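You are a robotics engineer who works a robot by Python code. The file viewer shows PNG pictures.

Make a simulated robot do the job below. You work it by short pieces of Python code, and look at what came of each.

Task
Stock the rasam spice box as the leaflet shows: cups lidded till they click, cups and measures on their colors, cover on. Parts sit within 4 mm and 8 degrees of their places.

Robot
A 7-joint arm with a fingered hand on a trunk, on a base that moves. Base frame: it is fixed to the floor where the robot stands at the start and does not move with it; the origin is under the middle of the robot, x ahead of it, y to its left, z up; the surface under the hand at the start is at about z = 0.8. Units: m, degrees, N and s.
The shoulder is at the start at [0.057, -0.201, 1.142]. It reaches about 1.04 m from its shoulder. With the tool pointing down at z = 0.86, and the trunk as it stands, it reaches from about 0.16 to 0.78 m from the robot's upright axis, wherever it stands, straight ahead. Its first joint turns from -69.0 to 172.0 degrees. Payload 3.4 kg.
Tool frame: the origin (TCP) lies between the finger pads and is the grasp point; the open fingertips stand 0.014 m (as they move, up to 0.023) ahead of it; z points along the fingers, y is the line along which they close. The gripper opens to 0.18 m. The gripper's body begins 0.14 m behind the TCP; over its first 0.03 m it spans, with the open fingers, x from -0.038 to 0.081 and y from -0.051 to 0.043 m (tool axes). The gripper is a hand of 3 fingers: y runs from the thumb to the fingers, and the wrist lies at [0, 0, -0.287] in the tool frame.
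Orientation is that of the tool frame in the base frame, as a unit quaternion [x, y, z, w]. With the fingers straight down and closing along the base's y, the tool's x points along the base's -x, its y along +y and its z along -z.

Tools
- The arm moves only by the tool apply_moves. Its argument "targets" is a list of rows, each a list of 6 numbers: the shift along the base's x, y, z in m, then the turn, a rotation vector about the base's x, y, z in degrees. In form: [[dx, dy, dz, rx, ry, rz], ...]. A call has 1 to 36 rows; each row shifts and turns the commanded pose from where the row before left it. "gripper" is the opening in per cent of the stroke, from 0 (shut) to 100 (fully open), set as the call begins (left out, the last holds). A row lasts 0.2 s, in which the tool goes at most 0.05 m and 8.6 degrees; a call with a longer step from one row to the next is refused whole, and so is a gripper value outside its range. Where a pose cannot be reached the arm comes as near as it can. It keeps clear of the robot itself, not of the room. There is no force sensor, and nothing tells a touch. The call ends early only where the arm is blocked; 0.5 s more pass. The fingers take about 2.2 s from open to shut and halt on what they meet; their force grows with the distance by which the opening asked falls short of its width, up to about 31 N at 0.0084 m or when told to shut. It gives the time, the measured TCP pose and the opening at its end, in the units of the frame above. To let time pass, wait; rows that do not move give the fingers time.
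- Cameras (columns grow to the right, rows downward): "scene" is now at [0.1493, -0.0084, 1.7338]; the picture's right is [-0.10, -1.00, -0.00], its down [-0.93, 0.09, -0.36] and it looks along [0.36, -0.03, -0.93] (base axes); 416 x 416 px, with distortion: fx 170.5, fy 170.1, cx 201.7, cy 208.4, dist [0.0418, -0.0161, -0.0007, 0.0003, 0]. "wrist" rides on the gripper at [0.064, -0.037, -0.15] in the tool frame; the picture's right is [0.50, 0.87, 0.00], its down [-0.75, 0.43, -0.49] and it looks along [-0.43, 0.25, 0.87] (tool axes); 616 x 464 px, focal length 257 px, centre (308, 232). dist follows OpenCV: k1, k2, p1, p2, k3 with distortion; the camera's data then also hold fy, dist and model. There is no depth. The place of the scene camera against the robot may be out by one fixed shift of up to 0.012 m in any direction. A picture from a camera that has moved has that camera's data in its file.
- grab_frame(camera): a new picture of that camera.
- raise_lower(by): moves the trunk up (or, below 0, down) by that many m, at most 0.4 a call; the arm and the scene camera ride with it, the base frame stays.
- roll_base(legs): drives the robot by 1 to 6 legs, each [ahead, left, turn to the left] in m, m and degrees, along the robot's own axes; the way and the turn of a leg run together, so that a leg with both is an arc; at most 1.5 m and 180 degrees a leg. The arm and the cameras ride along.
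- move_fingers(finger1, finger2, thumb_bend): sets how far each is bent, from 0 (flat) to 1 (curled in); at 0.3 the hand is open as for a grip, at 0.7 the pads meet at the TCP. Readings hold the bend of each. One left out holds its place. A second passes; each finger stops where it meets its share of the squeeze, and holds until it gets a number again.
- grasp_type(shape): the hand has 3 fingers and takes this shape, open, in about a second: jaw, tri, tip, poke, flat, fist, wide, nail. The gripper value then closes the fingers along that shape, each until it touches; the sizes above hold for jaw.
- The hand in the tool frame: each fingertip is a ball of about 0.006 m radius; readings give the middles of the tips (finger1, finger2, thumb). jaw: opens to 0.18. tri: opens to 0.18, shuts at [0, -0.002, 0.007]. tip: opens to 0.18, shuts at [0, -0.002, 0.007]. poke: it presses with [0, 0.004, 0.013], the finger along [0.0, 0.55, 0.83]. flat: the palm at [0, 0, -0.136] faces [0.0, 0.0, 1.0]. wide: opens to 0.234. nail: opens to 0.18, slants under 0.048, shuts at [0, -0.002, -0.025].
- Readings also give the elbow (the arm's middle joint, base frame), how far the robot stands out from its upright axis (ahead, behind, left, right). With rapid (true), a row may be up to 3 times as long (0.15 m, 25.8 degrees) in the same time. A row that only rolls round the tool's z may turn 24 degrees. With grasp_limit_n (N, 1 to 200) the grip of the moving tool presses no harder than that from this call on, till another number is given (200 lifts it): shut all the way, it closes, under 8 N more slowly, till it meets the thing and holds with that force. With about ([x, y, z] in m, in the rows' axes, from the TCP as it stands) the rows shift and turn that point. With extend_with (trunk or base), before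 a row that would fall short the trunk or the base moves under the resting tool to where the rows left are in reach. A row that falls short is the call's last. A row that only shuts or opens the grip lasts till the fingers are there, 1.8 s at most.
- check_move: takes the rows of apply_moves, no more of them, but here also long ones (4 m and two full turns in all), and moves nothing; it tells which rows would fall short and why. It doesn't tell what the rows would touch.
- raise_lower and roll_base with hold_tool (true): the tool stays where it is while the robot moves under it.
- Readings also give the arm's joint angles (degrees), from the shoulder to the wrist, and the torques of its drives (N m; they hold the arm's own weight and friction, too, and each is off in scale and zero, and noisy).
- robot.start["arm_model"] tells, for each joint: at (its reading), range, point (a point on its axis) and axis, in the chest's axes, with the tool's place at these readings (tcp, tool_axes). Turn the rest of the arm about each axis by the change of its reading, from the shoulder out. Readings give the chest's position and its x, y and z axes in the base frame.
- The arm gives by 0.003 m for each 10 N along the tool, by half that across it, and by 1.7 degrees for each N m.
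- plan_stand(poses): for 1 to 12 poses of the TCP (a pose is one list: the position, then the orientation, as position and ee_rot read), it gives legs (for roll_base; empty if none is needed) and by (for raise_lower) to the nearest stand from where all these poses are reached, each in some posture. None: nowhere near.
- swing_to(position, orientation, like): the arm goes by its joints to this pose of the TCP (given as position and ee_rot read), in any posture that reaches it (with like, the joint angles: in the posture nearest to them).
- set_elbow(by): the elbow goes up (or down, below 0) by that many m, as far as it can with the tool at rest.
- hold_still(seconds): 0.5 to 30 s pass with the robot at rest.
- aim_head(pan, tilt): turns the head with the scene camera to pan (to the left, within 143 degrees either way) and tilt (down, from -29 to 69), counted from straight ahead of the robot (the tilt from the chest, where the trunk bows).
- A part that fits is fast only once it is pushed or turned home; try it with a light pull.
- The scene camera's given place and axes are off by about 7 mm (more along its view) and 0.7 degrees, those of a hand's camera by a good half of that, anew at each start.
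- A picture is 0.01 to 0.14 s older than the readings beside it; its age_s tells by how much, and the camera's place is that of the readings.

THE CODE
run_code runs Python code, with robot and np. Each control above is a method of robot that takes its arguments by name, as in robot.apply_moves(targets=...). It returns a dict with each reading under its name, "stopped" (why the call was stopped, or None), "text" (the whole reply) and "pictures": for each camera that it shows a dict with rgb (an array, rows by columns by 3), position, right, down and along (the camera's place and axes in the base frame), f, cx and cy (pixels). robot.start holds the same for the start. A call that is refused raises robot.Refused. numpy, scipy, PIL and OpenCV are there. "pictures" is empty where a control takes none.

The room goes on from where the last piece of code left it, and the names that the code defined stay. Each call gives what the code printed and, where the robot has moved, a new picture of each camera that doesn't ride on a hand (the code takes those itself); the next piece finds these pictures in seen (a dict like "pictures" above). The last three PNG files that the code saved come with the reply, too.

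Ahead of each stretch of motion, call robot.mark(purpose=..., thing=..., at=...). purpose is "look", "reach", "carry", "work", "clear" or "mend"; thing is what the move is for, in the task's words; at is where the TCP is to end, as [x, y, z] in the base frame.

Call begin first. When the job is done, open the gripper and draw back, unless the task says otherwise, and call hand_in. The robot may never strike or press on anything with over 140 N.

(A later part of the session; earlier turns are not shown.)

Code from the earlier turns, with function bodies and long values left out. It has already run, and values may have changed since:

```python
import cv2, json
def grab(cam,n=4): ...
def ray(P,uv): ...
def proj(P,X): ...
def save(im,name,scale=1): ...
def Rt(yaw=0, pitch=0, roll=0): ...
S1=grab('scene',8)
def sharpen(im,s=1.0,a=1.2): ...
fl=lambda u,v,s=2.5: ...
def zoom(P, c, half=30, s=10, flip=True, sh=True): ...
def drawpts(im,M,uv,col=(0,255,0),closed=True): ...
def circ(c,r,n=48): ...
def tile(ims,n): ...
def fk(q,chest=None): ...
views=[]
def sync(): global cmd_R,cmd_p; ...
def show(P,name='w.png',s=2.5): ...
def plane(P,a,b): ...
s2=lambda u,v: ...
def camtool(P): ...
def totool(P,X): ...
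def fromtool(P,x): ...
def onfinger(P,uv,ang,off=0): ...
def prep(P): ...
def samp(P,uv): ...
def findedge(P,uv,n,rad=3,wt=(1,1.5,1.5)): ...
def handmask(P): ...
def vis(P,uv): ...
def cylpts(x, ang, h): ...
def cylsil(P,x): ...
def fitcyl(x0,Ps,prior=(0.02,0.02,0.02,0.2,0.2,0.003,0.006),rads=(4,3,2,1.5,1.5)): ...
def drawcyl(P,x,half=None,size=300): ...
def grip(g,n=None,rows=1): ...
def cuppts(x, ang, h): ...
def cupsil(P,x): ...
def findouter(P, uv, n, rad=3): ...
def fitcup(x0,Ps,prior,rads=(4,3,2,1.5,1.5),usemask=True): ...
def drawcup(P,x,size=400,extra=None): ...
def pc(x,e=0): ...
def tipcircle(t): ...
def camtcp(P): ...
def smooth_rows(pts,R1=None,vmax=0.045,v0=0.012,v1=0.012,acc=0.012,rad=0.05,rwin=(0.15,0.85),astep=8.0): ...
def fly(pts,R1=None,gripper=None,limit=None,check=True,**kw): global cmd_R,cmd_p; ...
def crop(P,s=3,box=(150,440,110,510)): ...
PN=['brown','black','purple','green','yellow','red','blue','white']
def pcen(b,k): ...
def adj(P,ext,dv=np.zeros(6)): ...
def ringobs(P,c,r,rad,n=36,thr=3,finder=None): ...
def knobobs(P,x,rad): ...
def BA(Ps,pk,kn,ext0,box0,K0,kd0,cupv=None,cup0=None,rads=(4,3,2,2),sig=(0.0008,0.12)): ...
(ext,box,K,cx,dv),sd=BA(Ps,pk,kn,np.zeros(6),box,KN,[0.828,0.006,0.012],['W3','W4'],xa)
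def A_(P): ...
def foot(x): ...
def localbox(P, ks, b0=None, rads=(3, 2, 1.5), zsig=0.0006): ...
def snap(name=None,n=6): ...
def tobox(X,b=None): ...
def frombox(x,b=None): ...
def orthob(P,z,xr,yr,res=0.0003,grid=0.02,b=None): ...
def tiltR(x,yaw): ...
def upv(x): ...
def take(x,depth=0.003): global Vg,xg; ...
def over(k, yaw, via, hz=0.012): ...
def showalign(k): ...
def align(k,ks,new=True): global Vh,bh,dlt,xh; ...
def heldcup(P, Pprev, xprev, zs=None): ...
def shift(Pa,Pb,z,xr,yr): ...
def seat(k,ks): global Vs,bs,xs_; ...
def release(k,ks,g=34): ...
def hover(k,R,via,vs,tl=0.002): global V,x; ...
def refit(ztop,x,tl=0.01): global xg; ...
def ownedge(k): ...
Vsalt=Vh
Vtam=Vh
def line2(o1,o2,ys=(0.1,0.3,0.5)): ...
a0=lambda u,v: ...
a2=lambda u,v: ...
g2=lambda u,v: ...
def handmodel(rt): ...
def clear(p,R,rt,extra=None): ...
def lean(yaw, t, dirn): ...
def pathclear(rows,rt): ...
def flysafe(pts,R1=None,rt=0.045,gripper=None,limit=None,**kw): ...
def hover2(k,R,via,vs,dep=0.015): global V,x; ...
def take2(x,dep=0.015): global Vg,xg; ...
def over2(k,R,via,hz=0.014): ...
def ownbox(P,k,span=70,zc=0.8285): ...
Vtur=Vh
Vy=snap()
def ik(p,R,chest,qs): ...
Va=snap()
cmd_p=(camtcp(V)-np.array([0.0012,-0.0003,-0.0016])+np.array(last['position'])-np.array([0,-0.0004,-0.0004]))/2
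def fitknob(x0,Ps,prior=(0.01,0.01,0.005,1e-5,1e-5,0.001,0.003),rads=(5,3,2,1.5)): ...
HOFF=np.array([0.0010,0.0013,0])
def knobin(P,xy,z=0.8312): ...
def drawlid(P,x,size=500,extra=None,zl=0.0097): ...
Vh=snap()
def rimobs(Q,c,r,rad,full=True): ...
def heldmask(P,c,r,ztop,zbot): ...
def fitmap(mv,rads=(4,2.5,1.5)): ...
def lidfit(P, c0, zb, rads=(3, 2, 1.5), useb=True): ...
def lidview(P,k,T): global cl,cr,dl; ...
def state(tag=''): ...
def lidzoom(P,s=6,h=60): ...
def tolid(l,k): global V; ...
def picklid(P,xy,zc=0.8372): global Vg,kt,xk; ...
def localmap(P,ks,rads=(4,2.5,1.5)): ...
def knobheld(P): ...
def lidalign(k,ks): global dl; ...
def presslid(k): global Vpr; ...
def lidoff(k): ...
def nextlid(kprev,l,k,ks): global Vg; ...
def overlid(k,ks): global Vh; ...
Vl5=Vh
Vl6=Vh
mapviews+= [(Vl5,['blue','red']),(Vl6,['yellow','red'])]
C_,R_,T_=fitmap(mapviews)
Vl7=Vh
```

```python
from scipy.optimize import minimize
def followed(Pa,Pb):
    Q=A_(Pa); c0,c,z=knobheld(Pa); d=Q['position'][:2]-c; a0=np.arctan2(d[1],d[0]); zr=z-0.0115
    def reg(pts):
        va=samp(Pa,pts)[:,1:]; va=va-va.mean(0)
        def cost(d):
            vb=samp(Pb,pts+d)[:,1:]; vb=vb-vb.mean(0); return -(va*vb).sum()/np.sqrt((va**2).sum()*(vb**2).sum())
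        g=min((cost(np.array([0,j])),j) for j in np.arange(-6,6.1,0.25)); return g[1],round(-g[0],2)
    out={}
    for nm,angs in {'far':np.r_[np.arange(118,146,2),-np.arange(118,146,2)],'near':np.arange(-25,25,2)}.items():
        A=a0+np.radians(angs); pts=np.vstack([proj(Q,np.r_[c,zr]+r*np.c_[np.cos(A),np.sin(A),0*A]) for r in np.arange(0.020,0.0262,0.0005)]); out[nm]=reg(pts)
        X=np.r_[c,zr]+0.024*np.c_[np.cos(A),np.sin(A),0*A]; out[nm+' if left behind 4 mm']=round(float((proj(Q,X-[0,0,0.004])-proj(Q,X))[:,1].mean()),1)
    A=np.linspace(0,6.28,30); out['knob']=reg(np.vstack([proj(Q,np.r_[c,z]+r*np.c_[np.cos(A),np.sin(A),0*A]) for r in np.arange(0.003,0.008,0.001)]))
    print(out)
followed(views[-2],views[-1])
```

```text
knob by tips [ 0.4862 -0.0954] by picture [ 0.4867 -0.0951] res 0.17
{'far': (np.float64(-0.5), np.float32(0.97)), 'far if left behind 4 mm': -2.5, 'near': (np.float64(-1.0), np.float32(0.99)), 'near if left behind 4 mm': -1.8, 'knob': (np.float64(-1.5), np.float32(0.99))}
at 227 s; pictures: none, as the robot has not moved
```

```python
_localmap=localmap
def localmap(P,ks):
    if ks: return _localmap(P,ks)
    b=ownbox(P,'yellow',50,0.828); return np.r_[(b-box)[:2],0]
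nextlid('red','l8','yellow',[])
```

```text
t 227.2 p [ 0.4831 -0.0945  0.8824] err mm [1.5 1.3 0.6] rot err [-0.3  0.1  0.1] grip 0.0095 q [93.4, 48.0, -80.1, 108.8, 89.4, -97.9, 48.5] base [-0.1199, 0.1146, 0.6]
t 228.9 p [ 0.4825 -0.094   0.8801] err mm [ 0.9  1.8 -1.7] rot err [-0.3  0.2  0.1] grip 0.0255 q [93.3, 48.0, -80.1, 108.8, 89.3, -97.8, 48.5] base [-0.12, 0.1146, 0.6]
tips [[0.0079, 0.0047, 0.0029], [-0.0094, 0.0062, 0.0034], [-0.0001, -0.0098, 0.0033]]
t 233.0 p [0.34   0.3344 0.8619] err mm [ 2.   0.9 -0.1] rot err [-0.3  0.1  0.1] grip 0.0299 q [94.4, -3.1, -86.1, 99.7, 87.9, -94.8, 90.6] base [-0.1199, 0.1145, 0.6]
[0.3415 0.335  0.8312] [-0.  0.] [0.0058 0.0095] 0.08
goal [0.3367 0.333  0.8386] corr mm [-1.2893 -0.5089]
t 234.0 p [0.3388 0.3327 0.8378] err mm [ 2.1 -0.3 -0.8] rot err [-0.4  0.2  0.1] grip 0.0297 q [92.5, -2.9, -88.0, 100.1, 85.8, -93.4, 90.7] base [-0.1199, 0.1146, 0.6]
t 235.5 p [0.3399 0.333  0.8376] err mm [ 3.2  0.  -1. ] rot err [-0.2  0.1  0.1] grip 0.008 q [92.5, -2.8, -88.0, 100.2, 85.7, -93.4, 90.7] base [-0.12, 0.1146, 0.6]
tips [[0.0086, 0.005, 0.0067], [-0.0094, 0.0052, 0.0067], [-0.0001, -0.0076, 0.0076]]
(array([-0.0004,  0.0019]), np.float64(0.009540885002207082))
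t 239.0 p [ 0.4896 -0.0287  0.8934] err mm [ 2.  -1.2 -2.6] rot err [-0.4  0.2  0.1] grip 0.0082 q [94.7, 39.7, -80.0, 106.1, 90.1, -99.0, 54.1] base [-0.1199, 0.1146, 0.6]
[[0.009, 0.0059, 0.0068], [-0.0094, 0.0052, 0.0067], [0.0002, -0.0078, 0.0066]]
own shift [-0.9879 -1.1292] [ 0.1  0.1 -0.   0.2 -0.1 -0.3 -0.2 -0.   0.3  0.1  0.1  0.3 -0.1 -0.2 -0.2 -0.   0.1 -0.2  0.1  0.1]
knob by tips [ 0.4947 -0.0286] by picture [ 0.4945 -0.0278] res 0.13
rim-lid mm [-3.6874  1.1662 -5.0495]
at 239 s; pictures: scene, g.png, a.png, w.png
```

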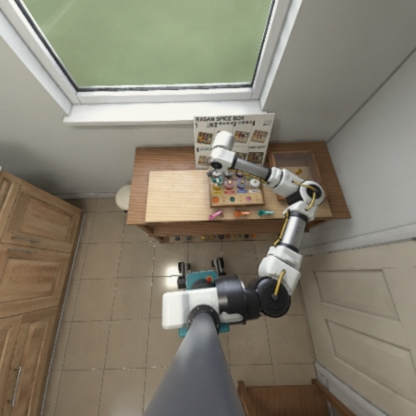

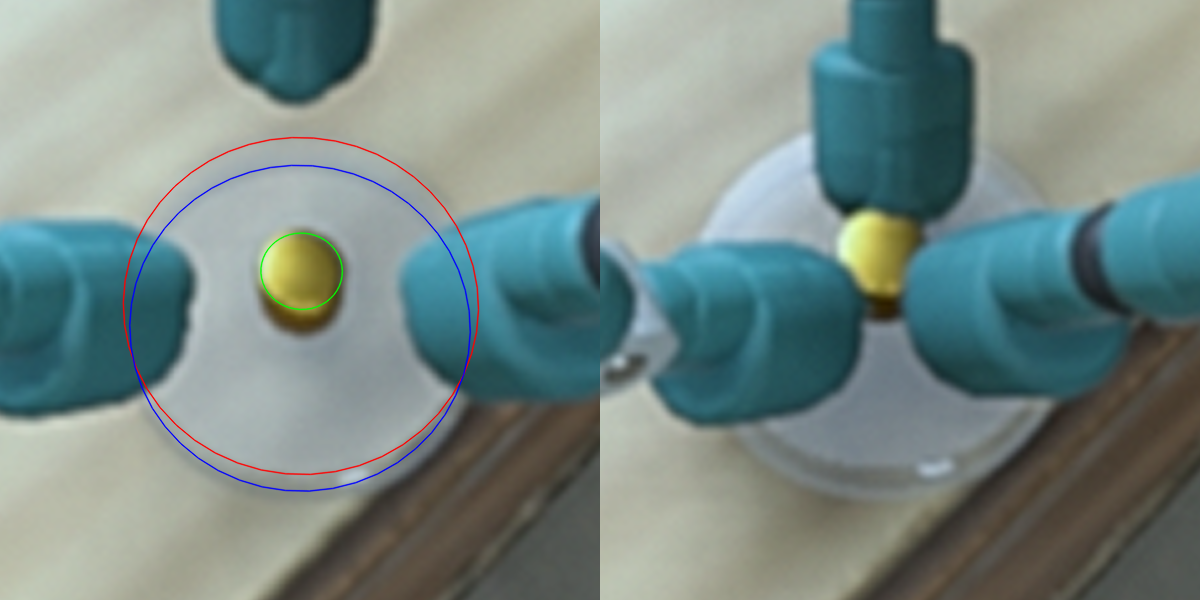

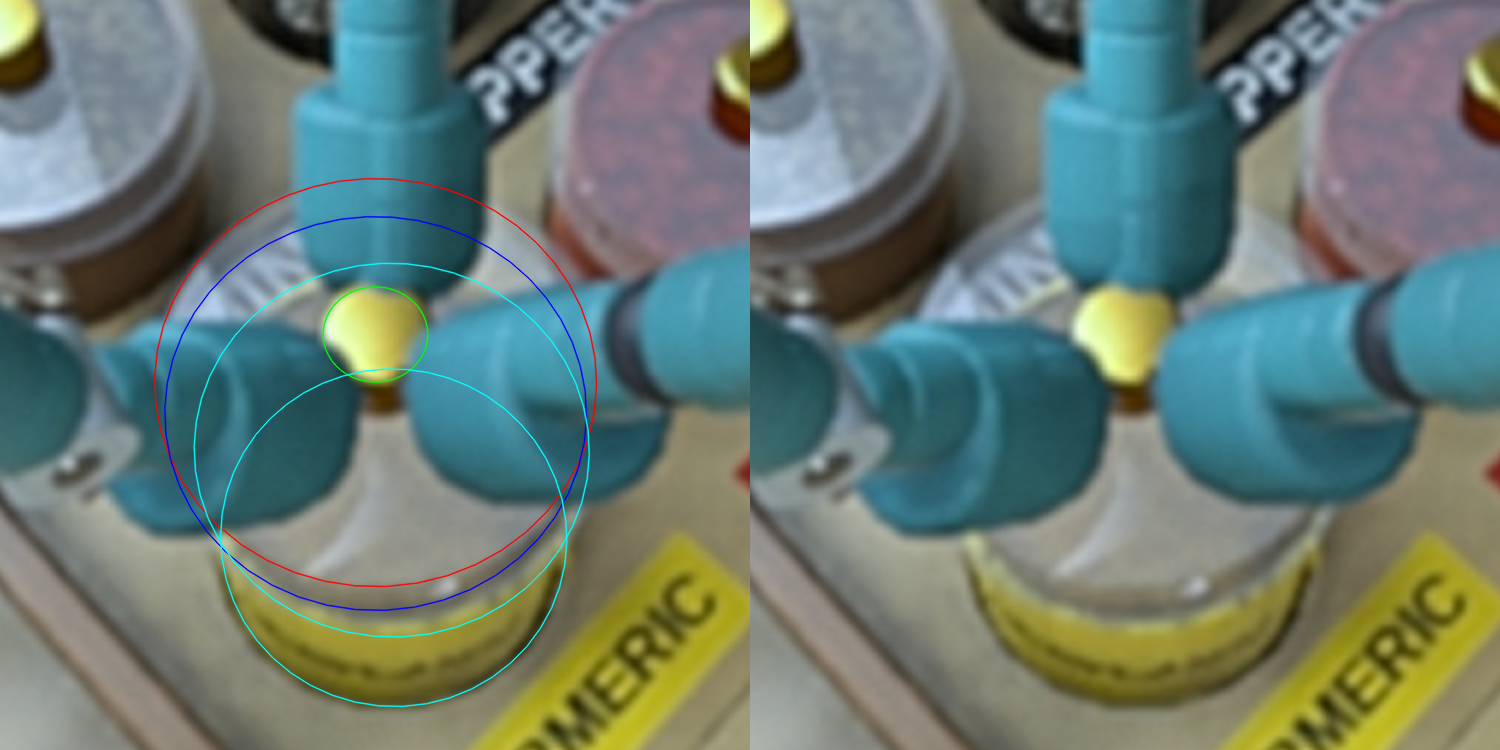

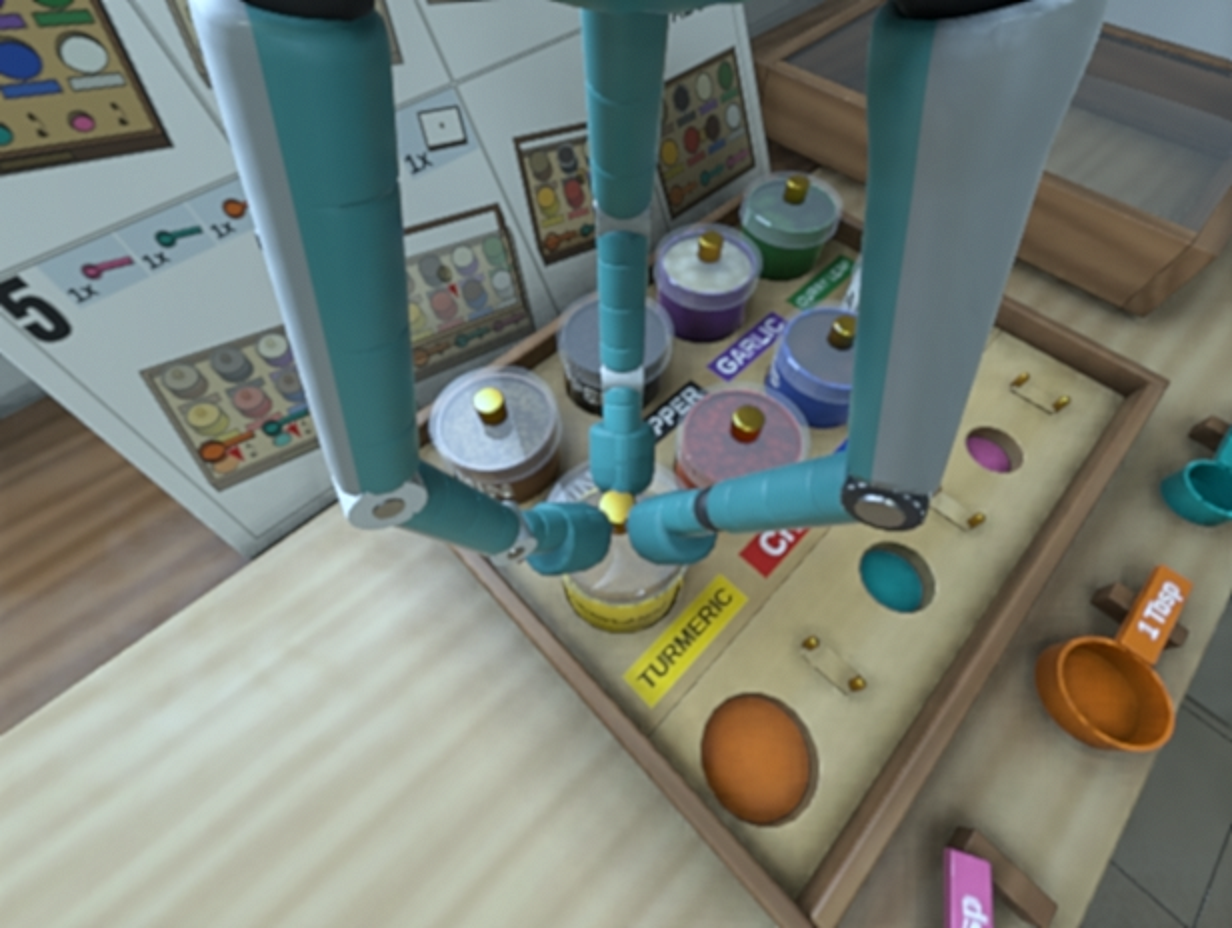

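```python
Vl8=Vh
dl[:2]=[-0.0032,0.0008]
if presslid('yellow'): followed(views[-2],views[-1])
```

```text
t 240.2 p [ 0.4866 -0.0274  0.8816] err mm [ 2.2 -0.7  1.1] rot err [-0.4 -0.1  0.1] grip 0.0081 q [93.4, 40.2, -80.4, 107.3, 88.9, -97.9, 54.7] base [-0.1199, 0.1146, 0.6]
on cmd z 0.8805 read z 0.8816 fk z 0.8851 tq [18.18, -1.44, 6.82, -2.24, -0.33, -0.04, -0.35] tips [[0.009, 0.0059, 0.0068], [-0.0094, 0.0052, 0.0067], [0.0002, -0.0078, 0.0066]]
t 240.9 p [ 0.4869 -0.0273  0.8812] err mm [ 2.5 -0.6  7.7] rot err [-0.1 -0.5  0.1] grip 0.0076 q [93.2, 40.2, -80.4, 107.2, 88.4, -97.7, 54.6] base [-0.1199, 0.1146, 0.6]
press cmd z 0.8735 read z 0.8812 fk z 0.8859 tq [12.36, -1.75, 2.13, -3.26, 0.03, 0.32, -0.34] tips [[0.009, 0.0059, 0.0068], [-0.0094, 0.0052, 0.0067], [-0.0001, -0.0074, 0.0068]]
t 242.0 p [ 0.4862 -0.028   0.8849] err mm [ 1.8 -1.3 -2.1] rot err [-0.4  0.   0.2] grip 0.0081 q [93.6, 40.1, -80.0, 107.3, 89.3, -98.5, 54.8] base [-0.1199, 0.1146, 0.6]
pull cmd z 0.8870 read z 0.8849 fk z 0.8879 tq [22.18, -0.89, 8.93, -3.14, -1.11, -0.19, -0.26] tips [[0.009, 0.0059, 0.0068], [-0.0091, 0.0061, 0.0066], [0.0003, -0.0068, 0.0047]]
knob by tips [ 0.4926 -0.0244] by picture [ 0.492 -0.025] res 0.16
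{'far': (np.float64(0.25), np.float32(0.91)), 'far if left behind 4 mm': -2.5, 'near': (np.float64(0.25), np.float32(0.98)), 'near if left behind 4 mm': -1.8, 'knob': (np.float64(0.0), np.float32(0.95))}
at 242 s; pictures: scene, a.png
```

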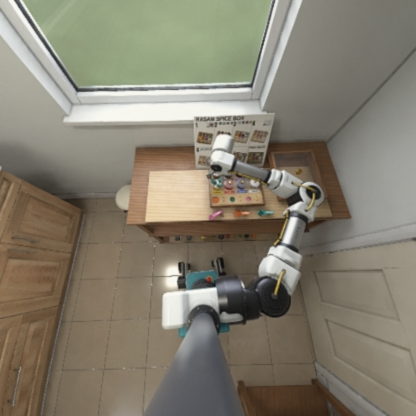

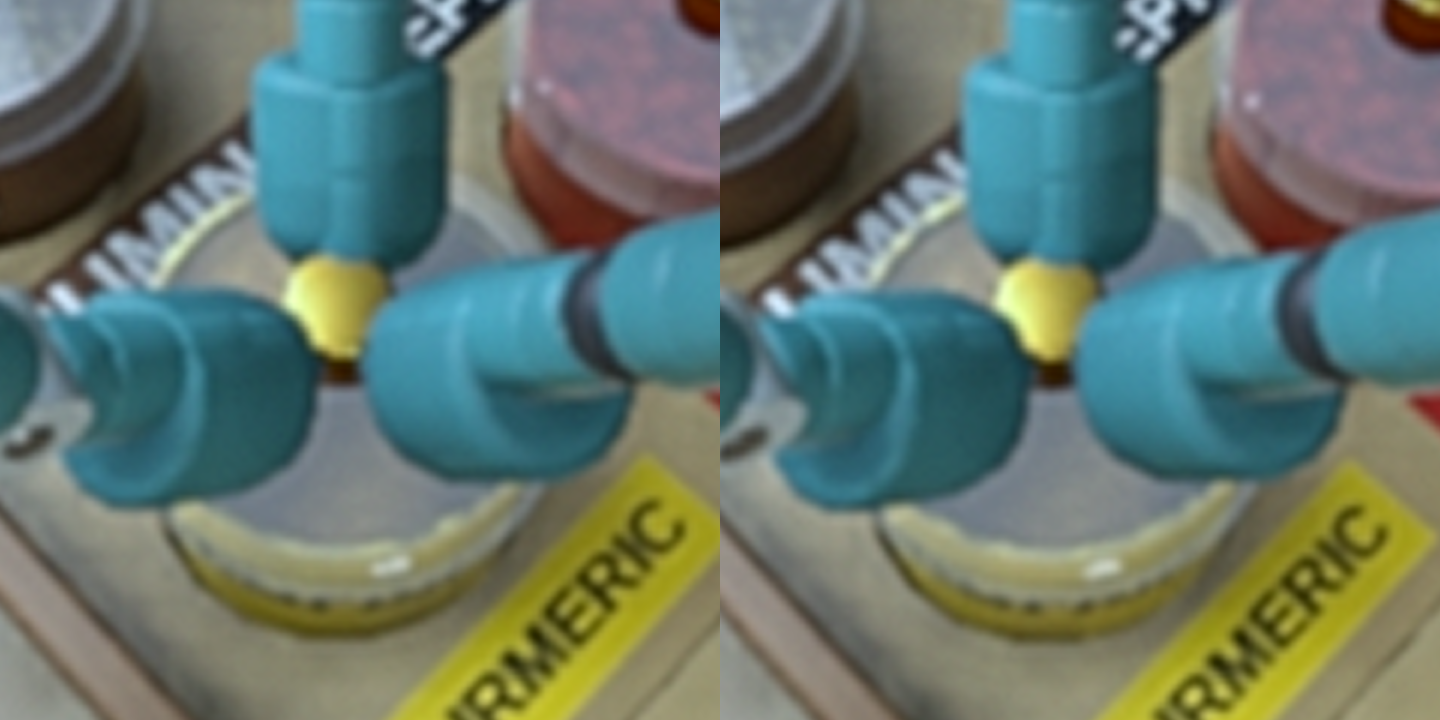

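```python
lidoff('yellow')
Vafter=[P for P in views if P['name'].startswith('V') and abs(P['tp'][1]-0.0922)<0.0002][0]
ims=[]
for P,c,h in [(Vl7,(1040,790),75),(Vtur,(1115,560),60),(Vl8,(1110,660),55),(Vl6,(1105,675),55),(Vl5,(1035,815),65),(Vtur,(1120,385),35)]:
    ims.append(zoom(P,g2(*c),h,250/h)[0])
save(tile(ims,3),'a.png')
save(orthob(A_(Vl7),0.828,(-0.25,-0.05),(-0.2,0.2)),'b.png')
save(orthob(A_(Vl8),0.828,(-0.25,-0.05),(-0.2,0.2)),'c.png')
```

```text
t 242.7 p [ 0.4856 -0.0277  0.8821] err mm [ 1.2 -1.   0.3] rot err [-0.4  0.   0.2] grip 0.0081 q [93.3, 40.1, -80.2, 107.3, 89.0, -98.3, 54.8] base [-0.1198, 0.1146, 0.6]
t 244.5 p [ 0.4863 -0.0268  0.8808] err mm [ 1.9 -0.1 -1. ] rot err [-0.3  0.1  0.2] grip 0.0261 q [93.2, 40.1, -80.2, 107.2, 88.8, -98.2, 54.7] base [-0.1199, 0.1146, 0.6]
tips [[0.014, 0.0083, 0.0051], [-0.013, 0.0071, 0.0058], [-0.0001, -0.0157, 0.0062]]
at 244 s; pictures: scene, a.png, b.png, c.png
```

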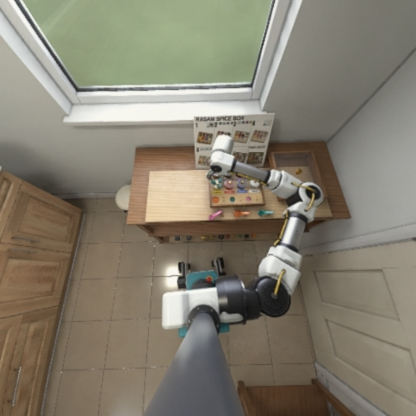

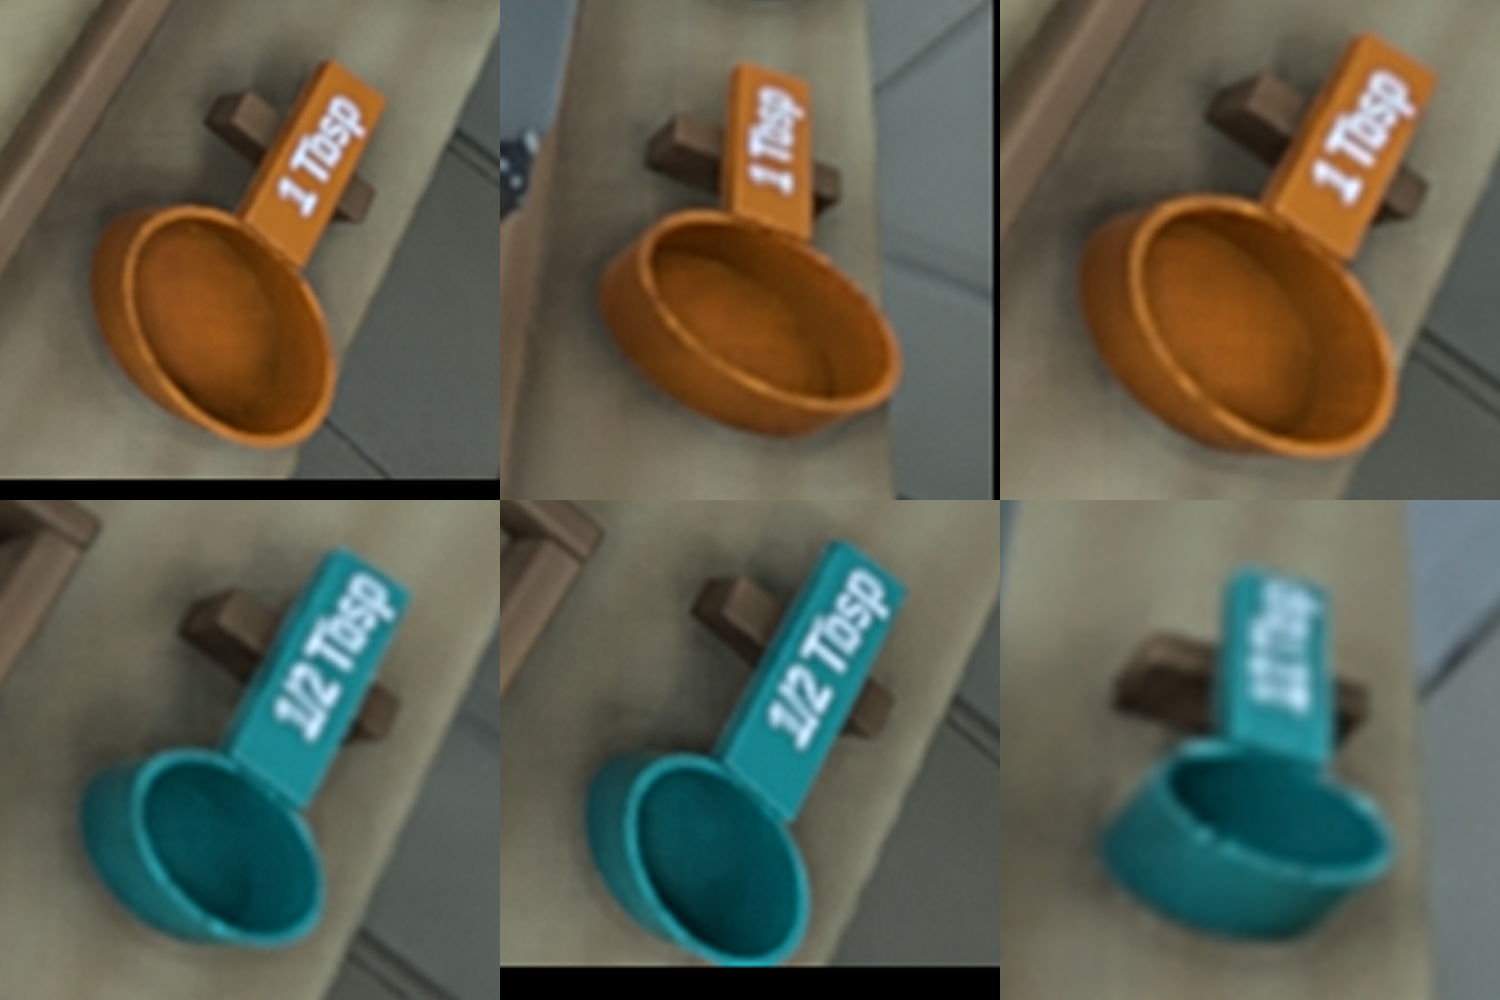

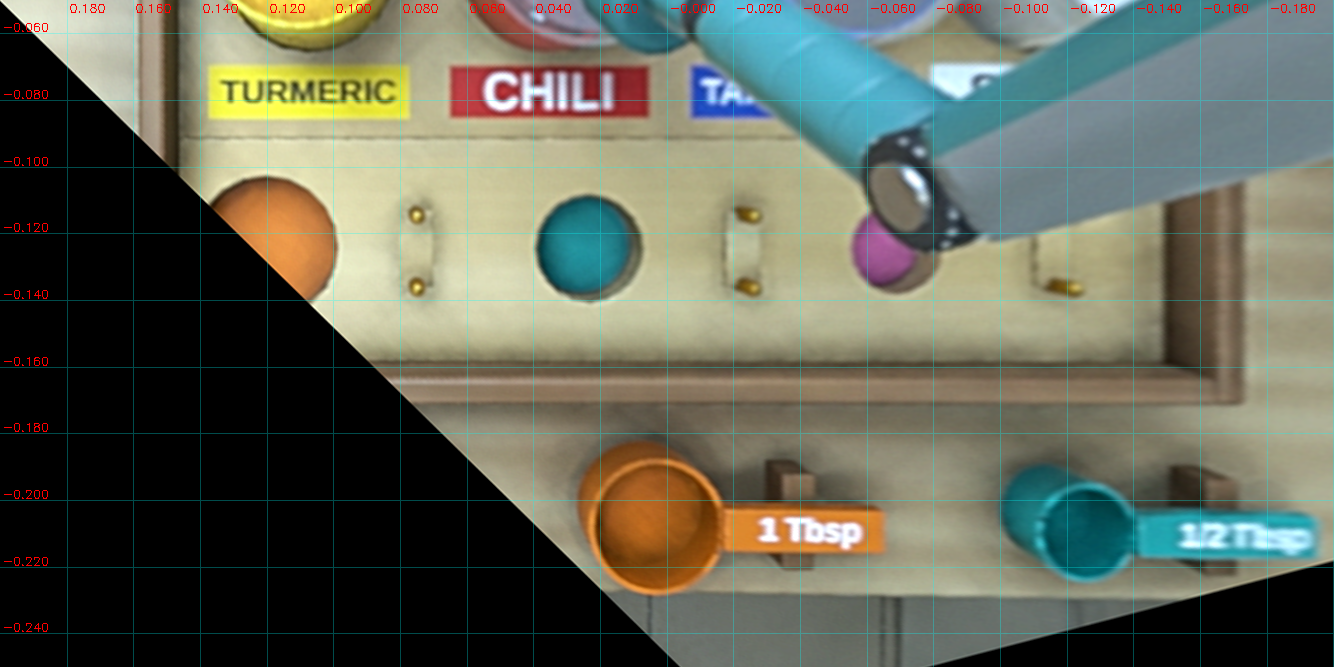

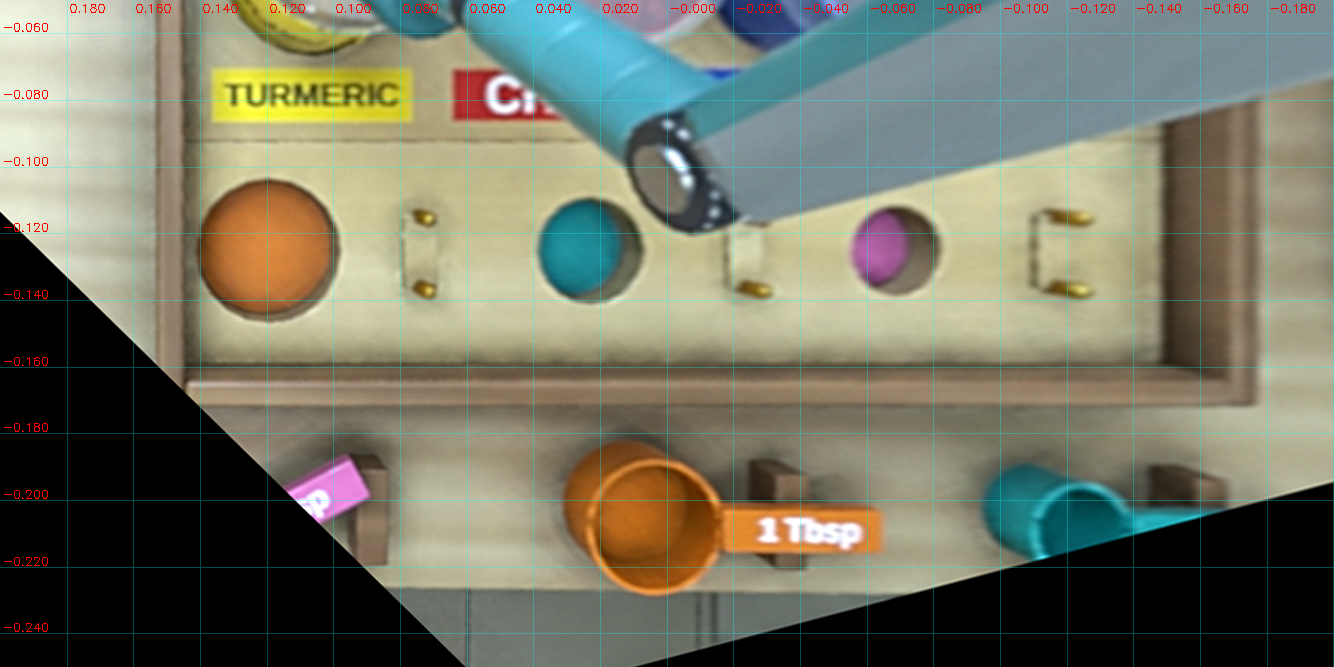

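```python
Pg=snap(n=12)
def toolcam(P):
    Q=A_(P); Rt_=P['tR'].as_matrix(); T=dict(Q); T['position']=Rt_.T@(Q['position']-camtcp(P))-HOFF
    for k in('right','down','along'): T[k]=Rt_.T@Q[k]
    return T
T=toolcam(Vafter); print(T['position'],Vafter['tips'])
def onf(T,uv,ang,off):
    o=T['position']; d=ray(T,uv); e=np.array([np.cos(np.radians(ang)),np.sin(np.radians(ang)),0]); n=np.array([-e[1],e[0],0])
    n=n*np.sign(n@o); t=(off-n@o)/(n@d); X=o+t*d; return np.round([X@e,X[2]],4)
for off in (0.006,0.007,0.008,0.009):
    print(off,'distal',onf(T,g2(484,566),30,off),'knuckle',onf(T,g2(348,519),30,off),onf(T,g2(928,520),270,off))
e=np.array([np.cos(np.radians(150)),np.sin(np.radians(150)),0])
for nm,v in (('distal',354),('knuckle',200),('padtop',398),('tipend',470)):
    d=ray(T,g2(622,v)); print(nm,[np.round([(T['position']+d*(z-T['position'][2])/d[2])@e,z],4).tolist() for z in ((-0.03,-0.02,-0.01,0.0,0.01) if nm!='knuckle' else (-0.08,-0.07,-0.06))])
# finger seen in its own plane
def planeview(T,ang,off,res=0.0001):
    rs=np.arange(0.0,0.085,res); zs=np.arange(-0.04,0.03,res); Rr,Z=np.meshgrid(rs,zs)
    e=np.array([np.cos(np.radians(ang)),np.sin(np.radians(ang)),0]); n=np.array([-e[1],e[0],0]); n=n*np.sign(n@T['position'])
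    X=Rr[...,None]*e+off*n+Z[...,None]*np.array([0,0,1]); uv=proj(T,X).astype(np.float32); im=cv2.remap(sharpen(T['rgb']),uv[...,0],uv[...,1],cv2.INTER_CUBIC)
    for r_ in np.arange(0,0.085,0.01): cv2.line(im,(int(r_/res),0),(int(r_/res),700),(255,255,0),1)
    for z_ in np.arange(-0.04,0.03,0.01): cv2.line(im,(0,int((z_+0.04)/res)),(850,int((z_+0.04)/res)),(255,255,0),1)
    return im
save(zoom(Vafter,g2(600,490),100,7)[0],'a.png')
```

```text
[ 0.0635 -0.0354 -0.1528] [[ 0.0181  0.0099  0.0073]
 [-0.0186  0.011   0.0069]
 [-0.0001 -0.0219  0.007 ]]
0.006 distal [ 0.0466 -0.0199] knuckle [ 0.061  -0.0681] [ 0.0641 -0.0701]
0.007 distal [ 0.0464 -0.0222] knuckle [ 0.0606 -0.0696] [ 0.0636 -0.0715]
0.008 distal [ 0.0463 -0.0246] knuckle [ 0.0602 -0.0711] [ 0.0631 -0.0729]
0.009 distal [ 0.0461 -0.0269] knuckle [ 0.0598 -0.0726] [ 0.0626 -0.0744]
distal [[0.0366, -0.03], [0.0455, -0.02], [0.0544, -0.01], [0.0633, 0.0], [0.0722, 0.01]]
knuckle [[0.0387, -0.08], [0.054, -0.07], [0.0693, -0.06]]
padtop [[0.0195, -0.03], [0.027, -0.02], [0.0345, -0.01], [0.042, 0.0], [0.0495, 0.01]]
tipend [[-0.0049, -0.03], [0.0006, -0.02], [0.0061, -0.01], [0.0117, 0.0], [0.0172, 0.01]]
at 245 s; pictures: a.png
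```

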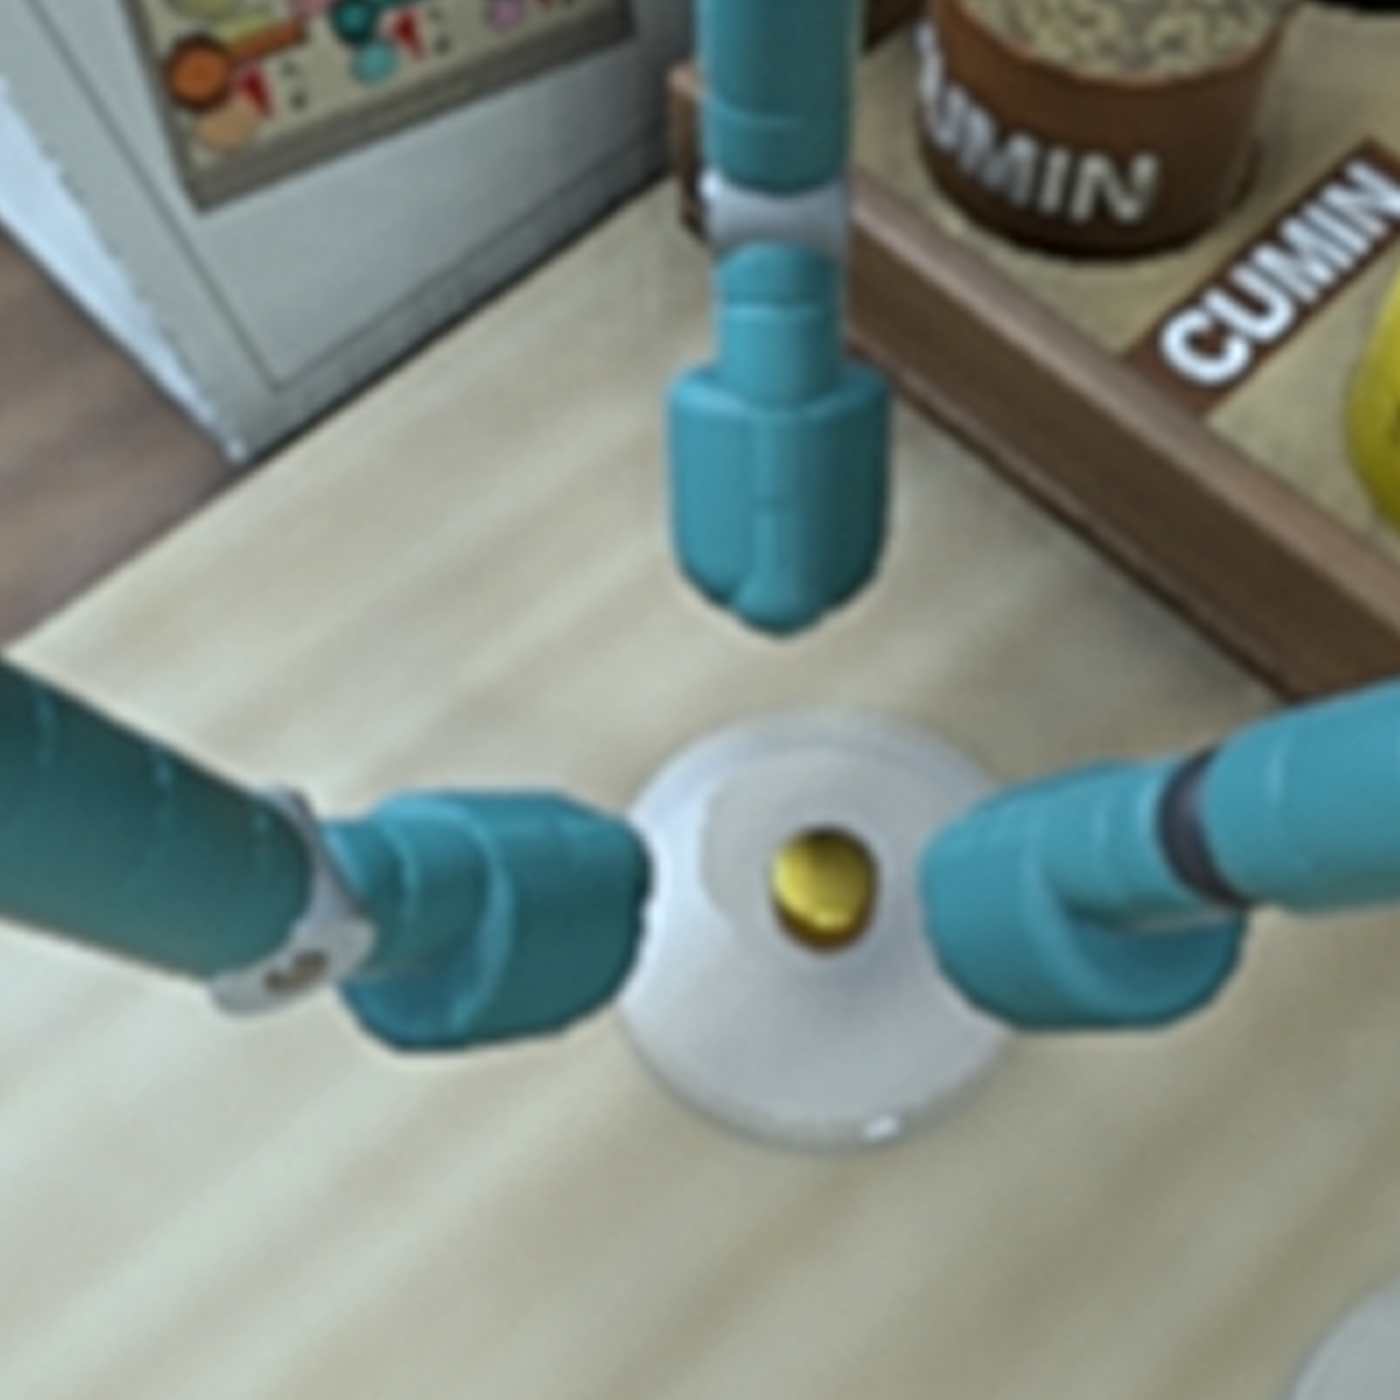

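```python
ME={}
def fitbowl(c,r,Ps,z=0.830,H=0.018,pr=(0.01,0.01,0.005,1e-5,1e-5,0.003,0.005)):
    x,e=fitknob(np.r_[c[0],c[1],z,0,0,r,H],[A_(P) for P in Ps],prior=pr,rads=(5,3,2,1.5)); return x,e
for k,cb,r,Ps in [('orange',(-0.207,0.004),0.0203,[Vl7,Vl8,Vtur,Vy]),('teal',(-0.209,-0.125),0.0147,[Vl5,Vl6,Vl7,Vtam,Vtur,Vsalt])]:
    x,e=fitbowl(frombox([*cb,0]),r,Ps); ME[k]=x; print(k,tobox(x[:3]),end=' '); pc(x,e)
ims=[drawcyl(A_(P),ME['orange'],None,300) for P in [Vl7,Vl8,Vtur]]+[drawcyl(A_(P),ME['teal'],None,300) for P in [Vl5,Vl6,Vtur]]
save(tile(ims,3),'a.png')
Sx=grab('scene',10)
save(tile([orthob(A_(P),0.830,(-0.26,-0.14),(0.04,0.2),0.0003) for P in (Vafter,Va,Vtur,Vy)],2),'b.png')
save(orthob(S1,0.830,(-0.26,-0.10),(-0.22,0.22),0.0004),'c.png')
```

```text
orange [-0.2101  0.0012  0.8245] [ 0.3153 -0.1228  0.8245] [-0. -0.] [0.0206 0.0134] 0.48
teal [-0.2097 -0.1259  0.8276] [ 0.309  -0.2498  0.8276] [0. 0.] [0.0147 0.0147] 0.82
at 245 s; pictures: a.png, b.png, c.png
```

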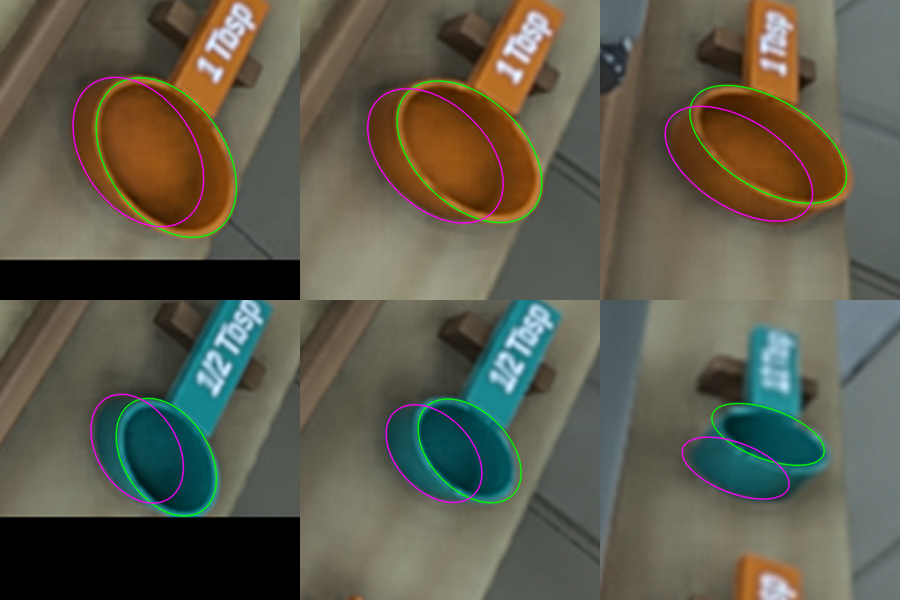

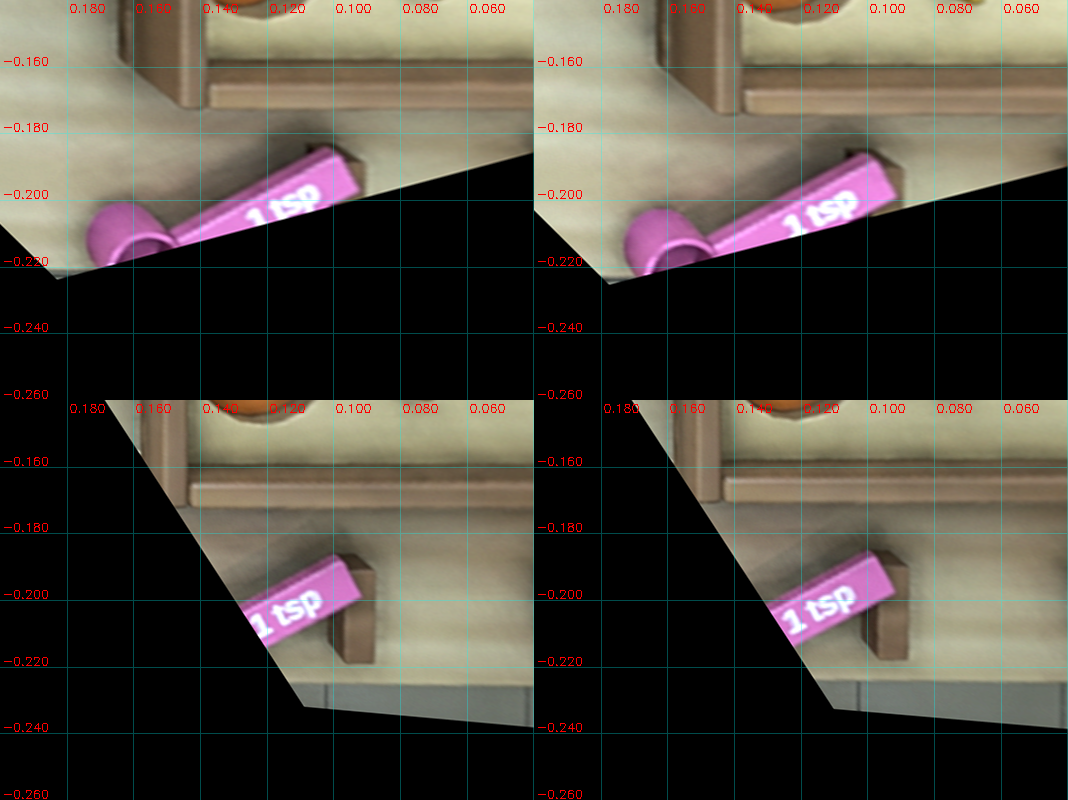

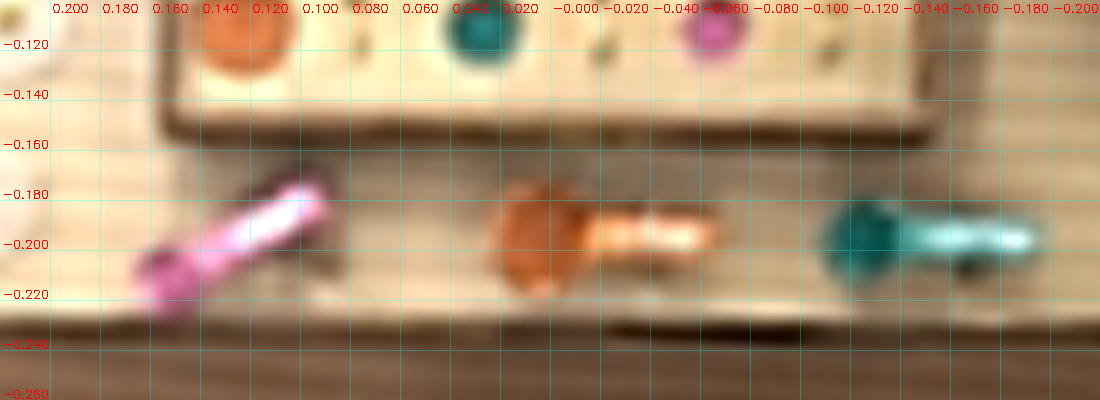

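```python
pc0=frombox([-0.223,0.156,0.827]); print(pc0)
robot.mark(purpose='reach',thing='pink 1 tsp measure',at=[pc0[0],pc0[1],0.833])
t=np.r_[pc0[:2]-Rt(-20).apply(HOFF)[:2]-[0.002,0],0.868]
fly([(cmd_p[0],cmd_p[1],0.915),(t[0]+0.02,t[1],0.905),t],Rt(-20),gripper=20,v0=0.012,rad=0.04,rwin=(0.2,0.9))
Vm=snap(n=10); show(Vm,s=2)
save(orthob(A_(Vm),0.826,(-0.26,-0.14),(0.04,0.2),0.00015,0.01),'b.png')
```

```text
[0.3108 0.0324 0.827 ]
t 247.3 p [0.3101 0.0308 0.8655] err mm [ 0.8 -0.1 -2.5] rot err [0.  0.1 0.2] grip 0.0363 q [90.2, 43.3, -80.1, 138.4, 90.5, -97.4, 25.1] base [-0.12, 0.1146, 0.6]
at 247 s; pictures: scene, w.png, b.png
```

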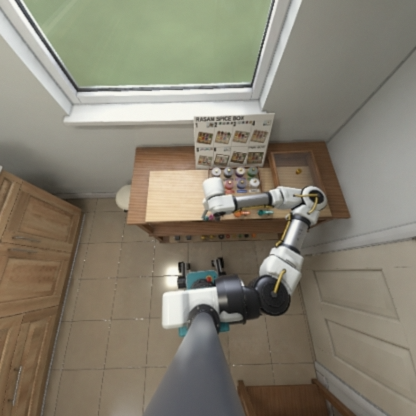

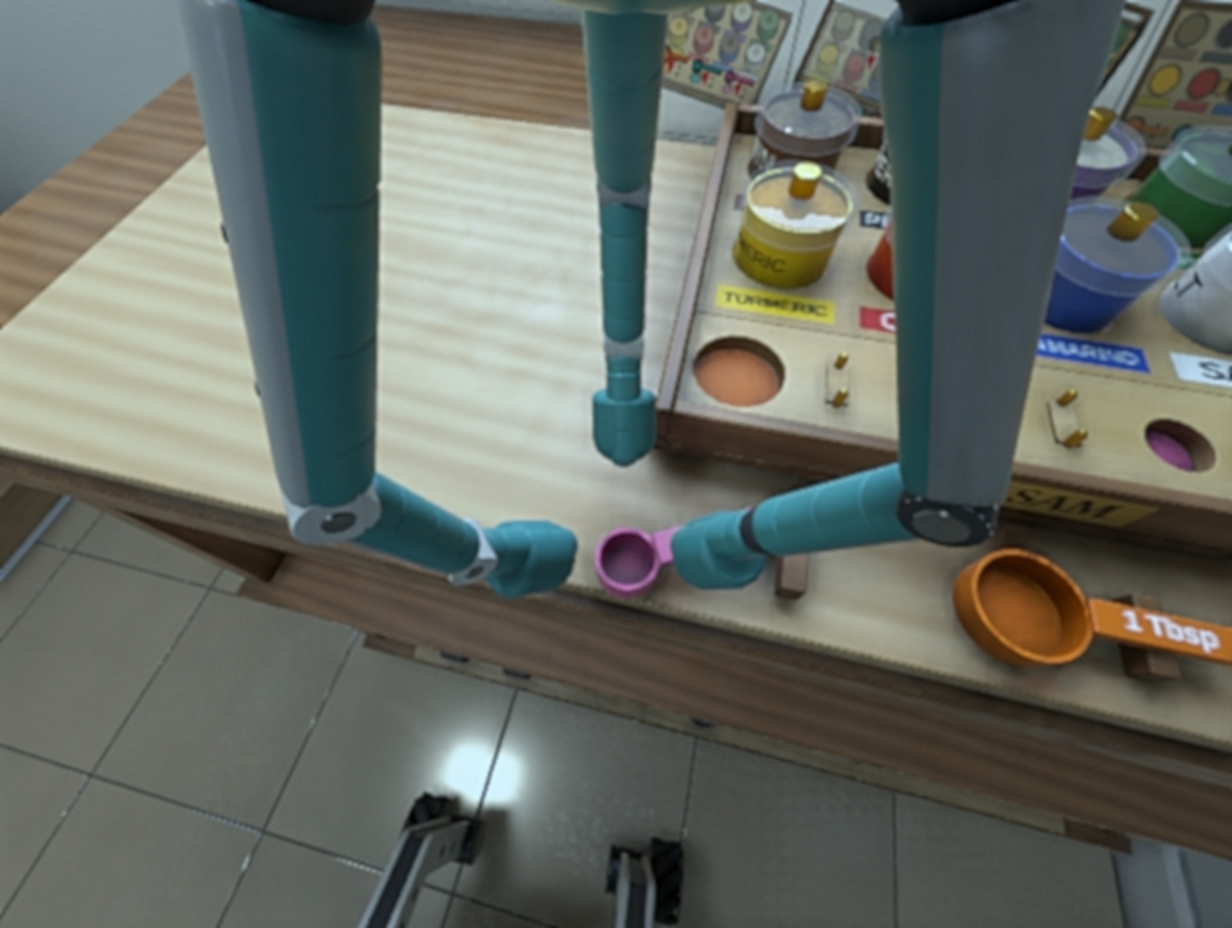

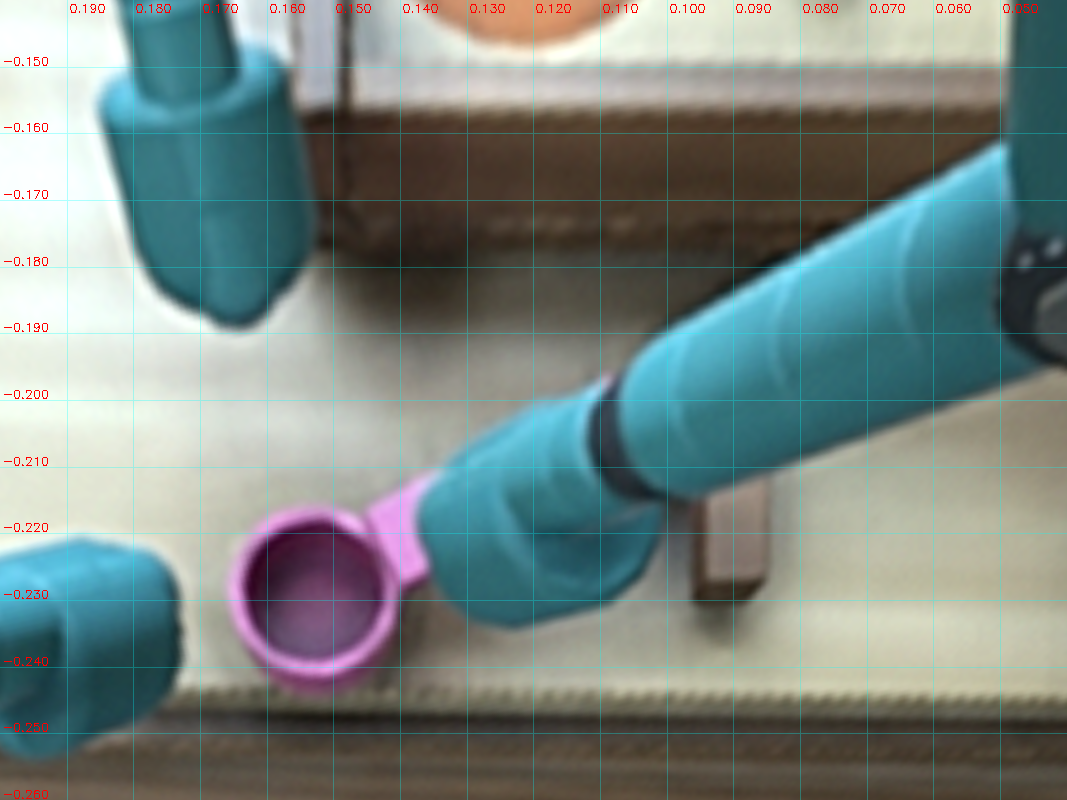

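```python
def fitb2(x0,Ps,pr=(0.01,0.01,0.005,1e-5,1e-5,0.002,0.005,0.002),rads=(5,3,2,1.5)):
    x,e=fitcup(x0,[A_(P) for P in Ps],pr,rads=rads); print(tobox(x[:3]),end=' '); pc(x,e); return x
ME['pink']=fitb2(np.r_[frombox([-0.2275,0.153,0.827]),0,0,0.0125,0.015,0.0115],[Vm,Vafter,Va])
ME['orange']=fitb2(np.r_[frombox([-0.210,0.002,0.825]),0,0,0.0206,0.0135,0.0195],[Vm,Vl7,Vl8])
ME['teal']=fitb2(np.r_[frombox([-0.210,-0.126,0.827]),0,0,0.015,0.015,0.014],[Vl5,Vl6,Vl7,Vtam,Vsalt],pr=(0.01,0.01,0.002,1e-5,1e-5,0.002,0.005,0.002))
def drawb(P,x,size=330):
    Q=A_(P); half=1.9*x[5]*256.7/((x[:3]-Q['position'])@Q['along']); im,M=zoom(Q,proj(Q,x[:3]-[0,0,x[6]/2]),half,size/2/half); a=np.linspace(0,2*np.pi,48)
    drawpts(im,M,proj(Q,cuppts(x,a,0*a)),(255,255,0)); drawpts(im,M,proj(Q,cuppts(x,a,0*a+1)),(0,255,255)); return im
save(tile([drawb(P,ME['pink']) for P in (Vm,Vafter,Va)]+[drawb(P,ME['orange']) for P in (Vm,Vl7,Vl8)]+[drawb(P,ME['teal']) for P in (Vl5,Vl6,Vl7)],3),'a.png')
save(tile([zoom(Vm,g2(790,375),55,6.5)[0],zoom(Vm,g2(1125,430),55,6.5)[0]],2),'b.png')
```

```text
[-0.2273  0.1522  0.8199] [0.3063 0.0289 0.8199] [0. 0.] [0.0142 0.0074 0.0129] 0.53
[-0.2106  0.0007  0.823 ] [ 0.3149 -0.1233  0.823 ] [-0.  0.] [0.021  0.0142 0.0204] 0.38
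[-0.2096 -0.1257  0.8284] [ 0.3091 -0.2496  0.8284] [0. 0.] [0.0149 0.0144 0.0142] 0.68
at 247 s; pictures: a.png, b.png
```

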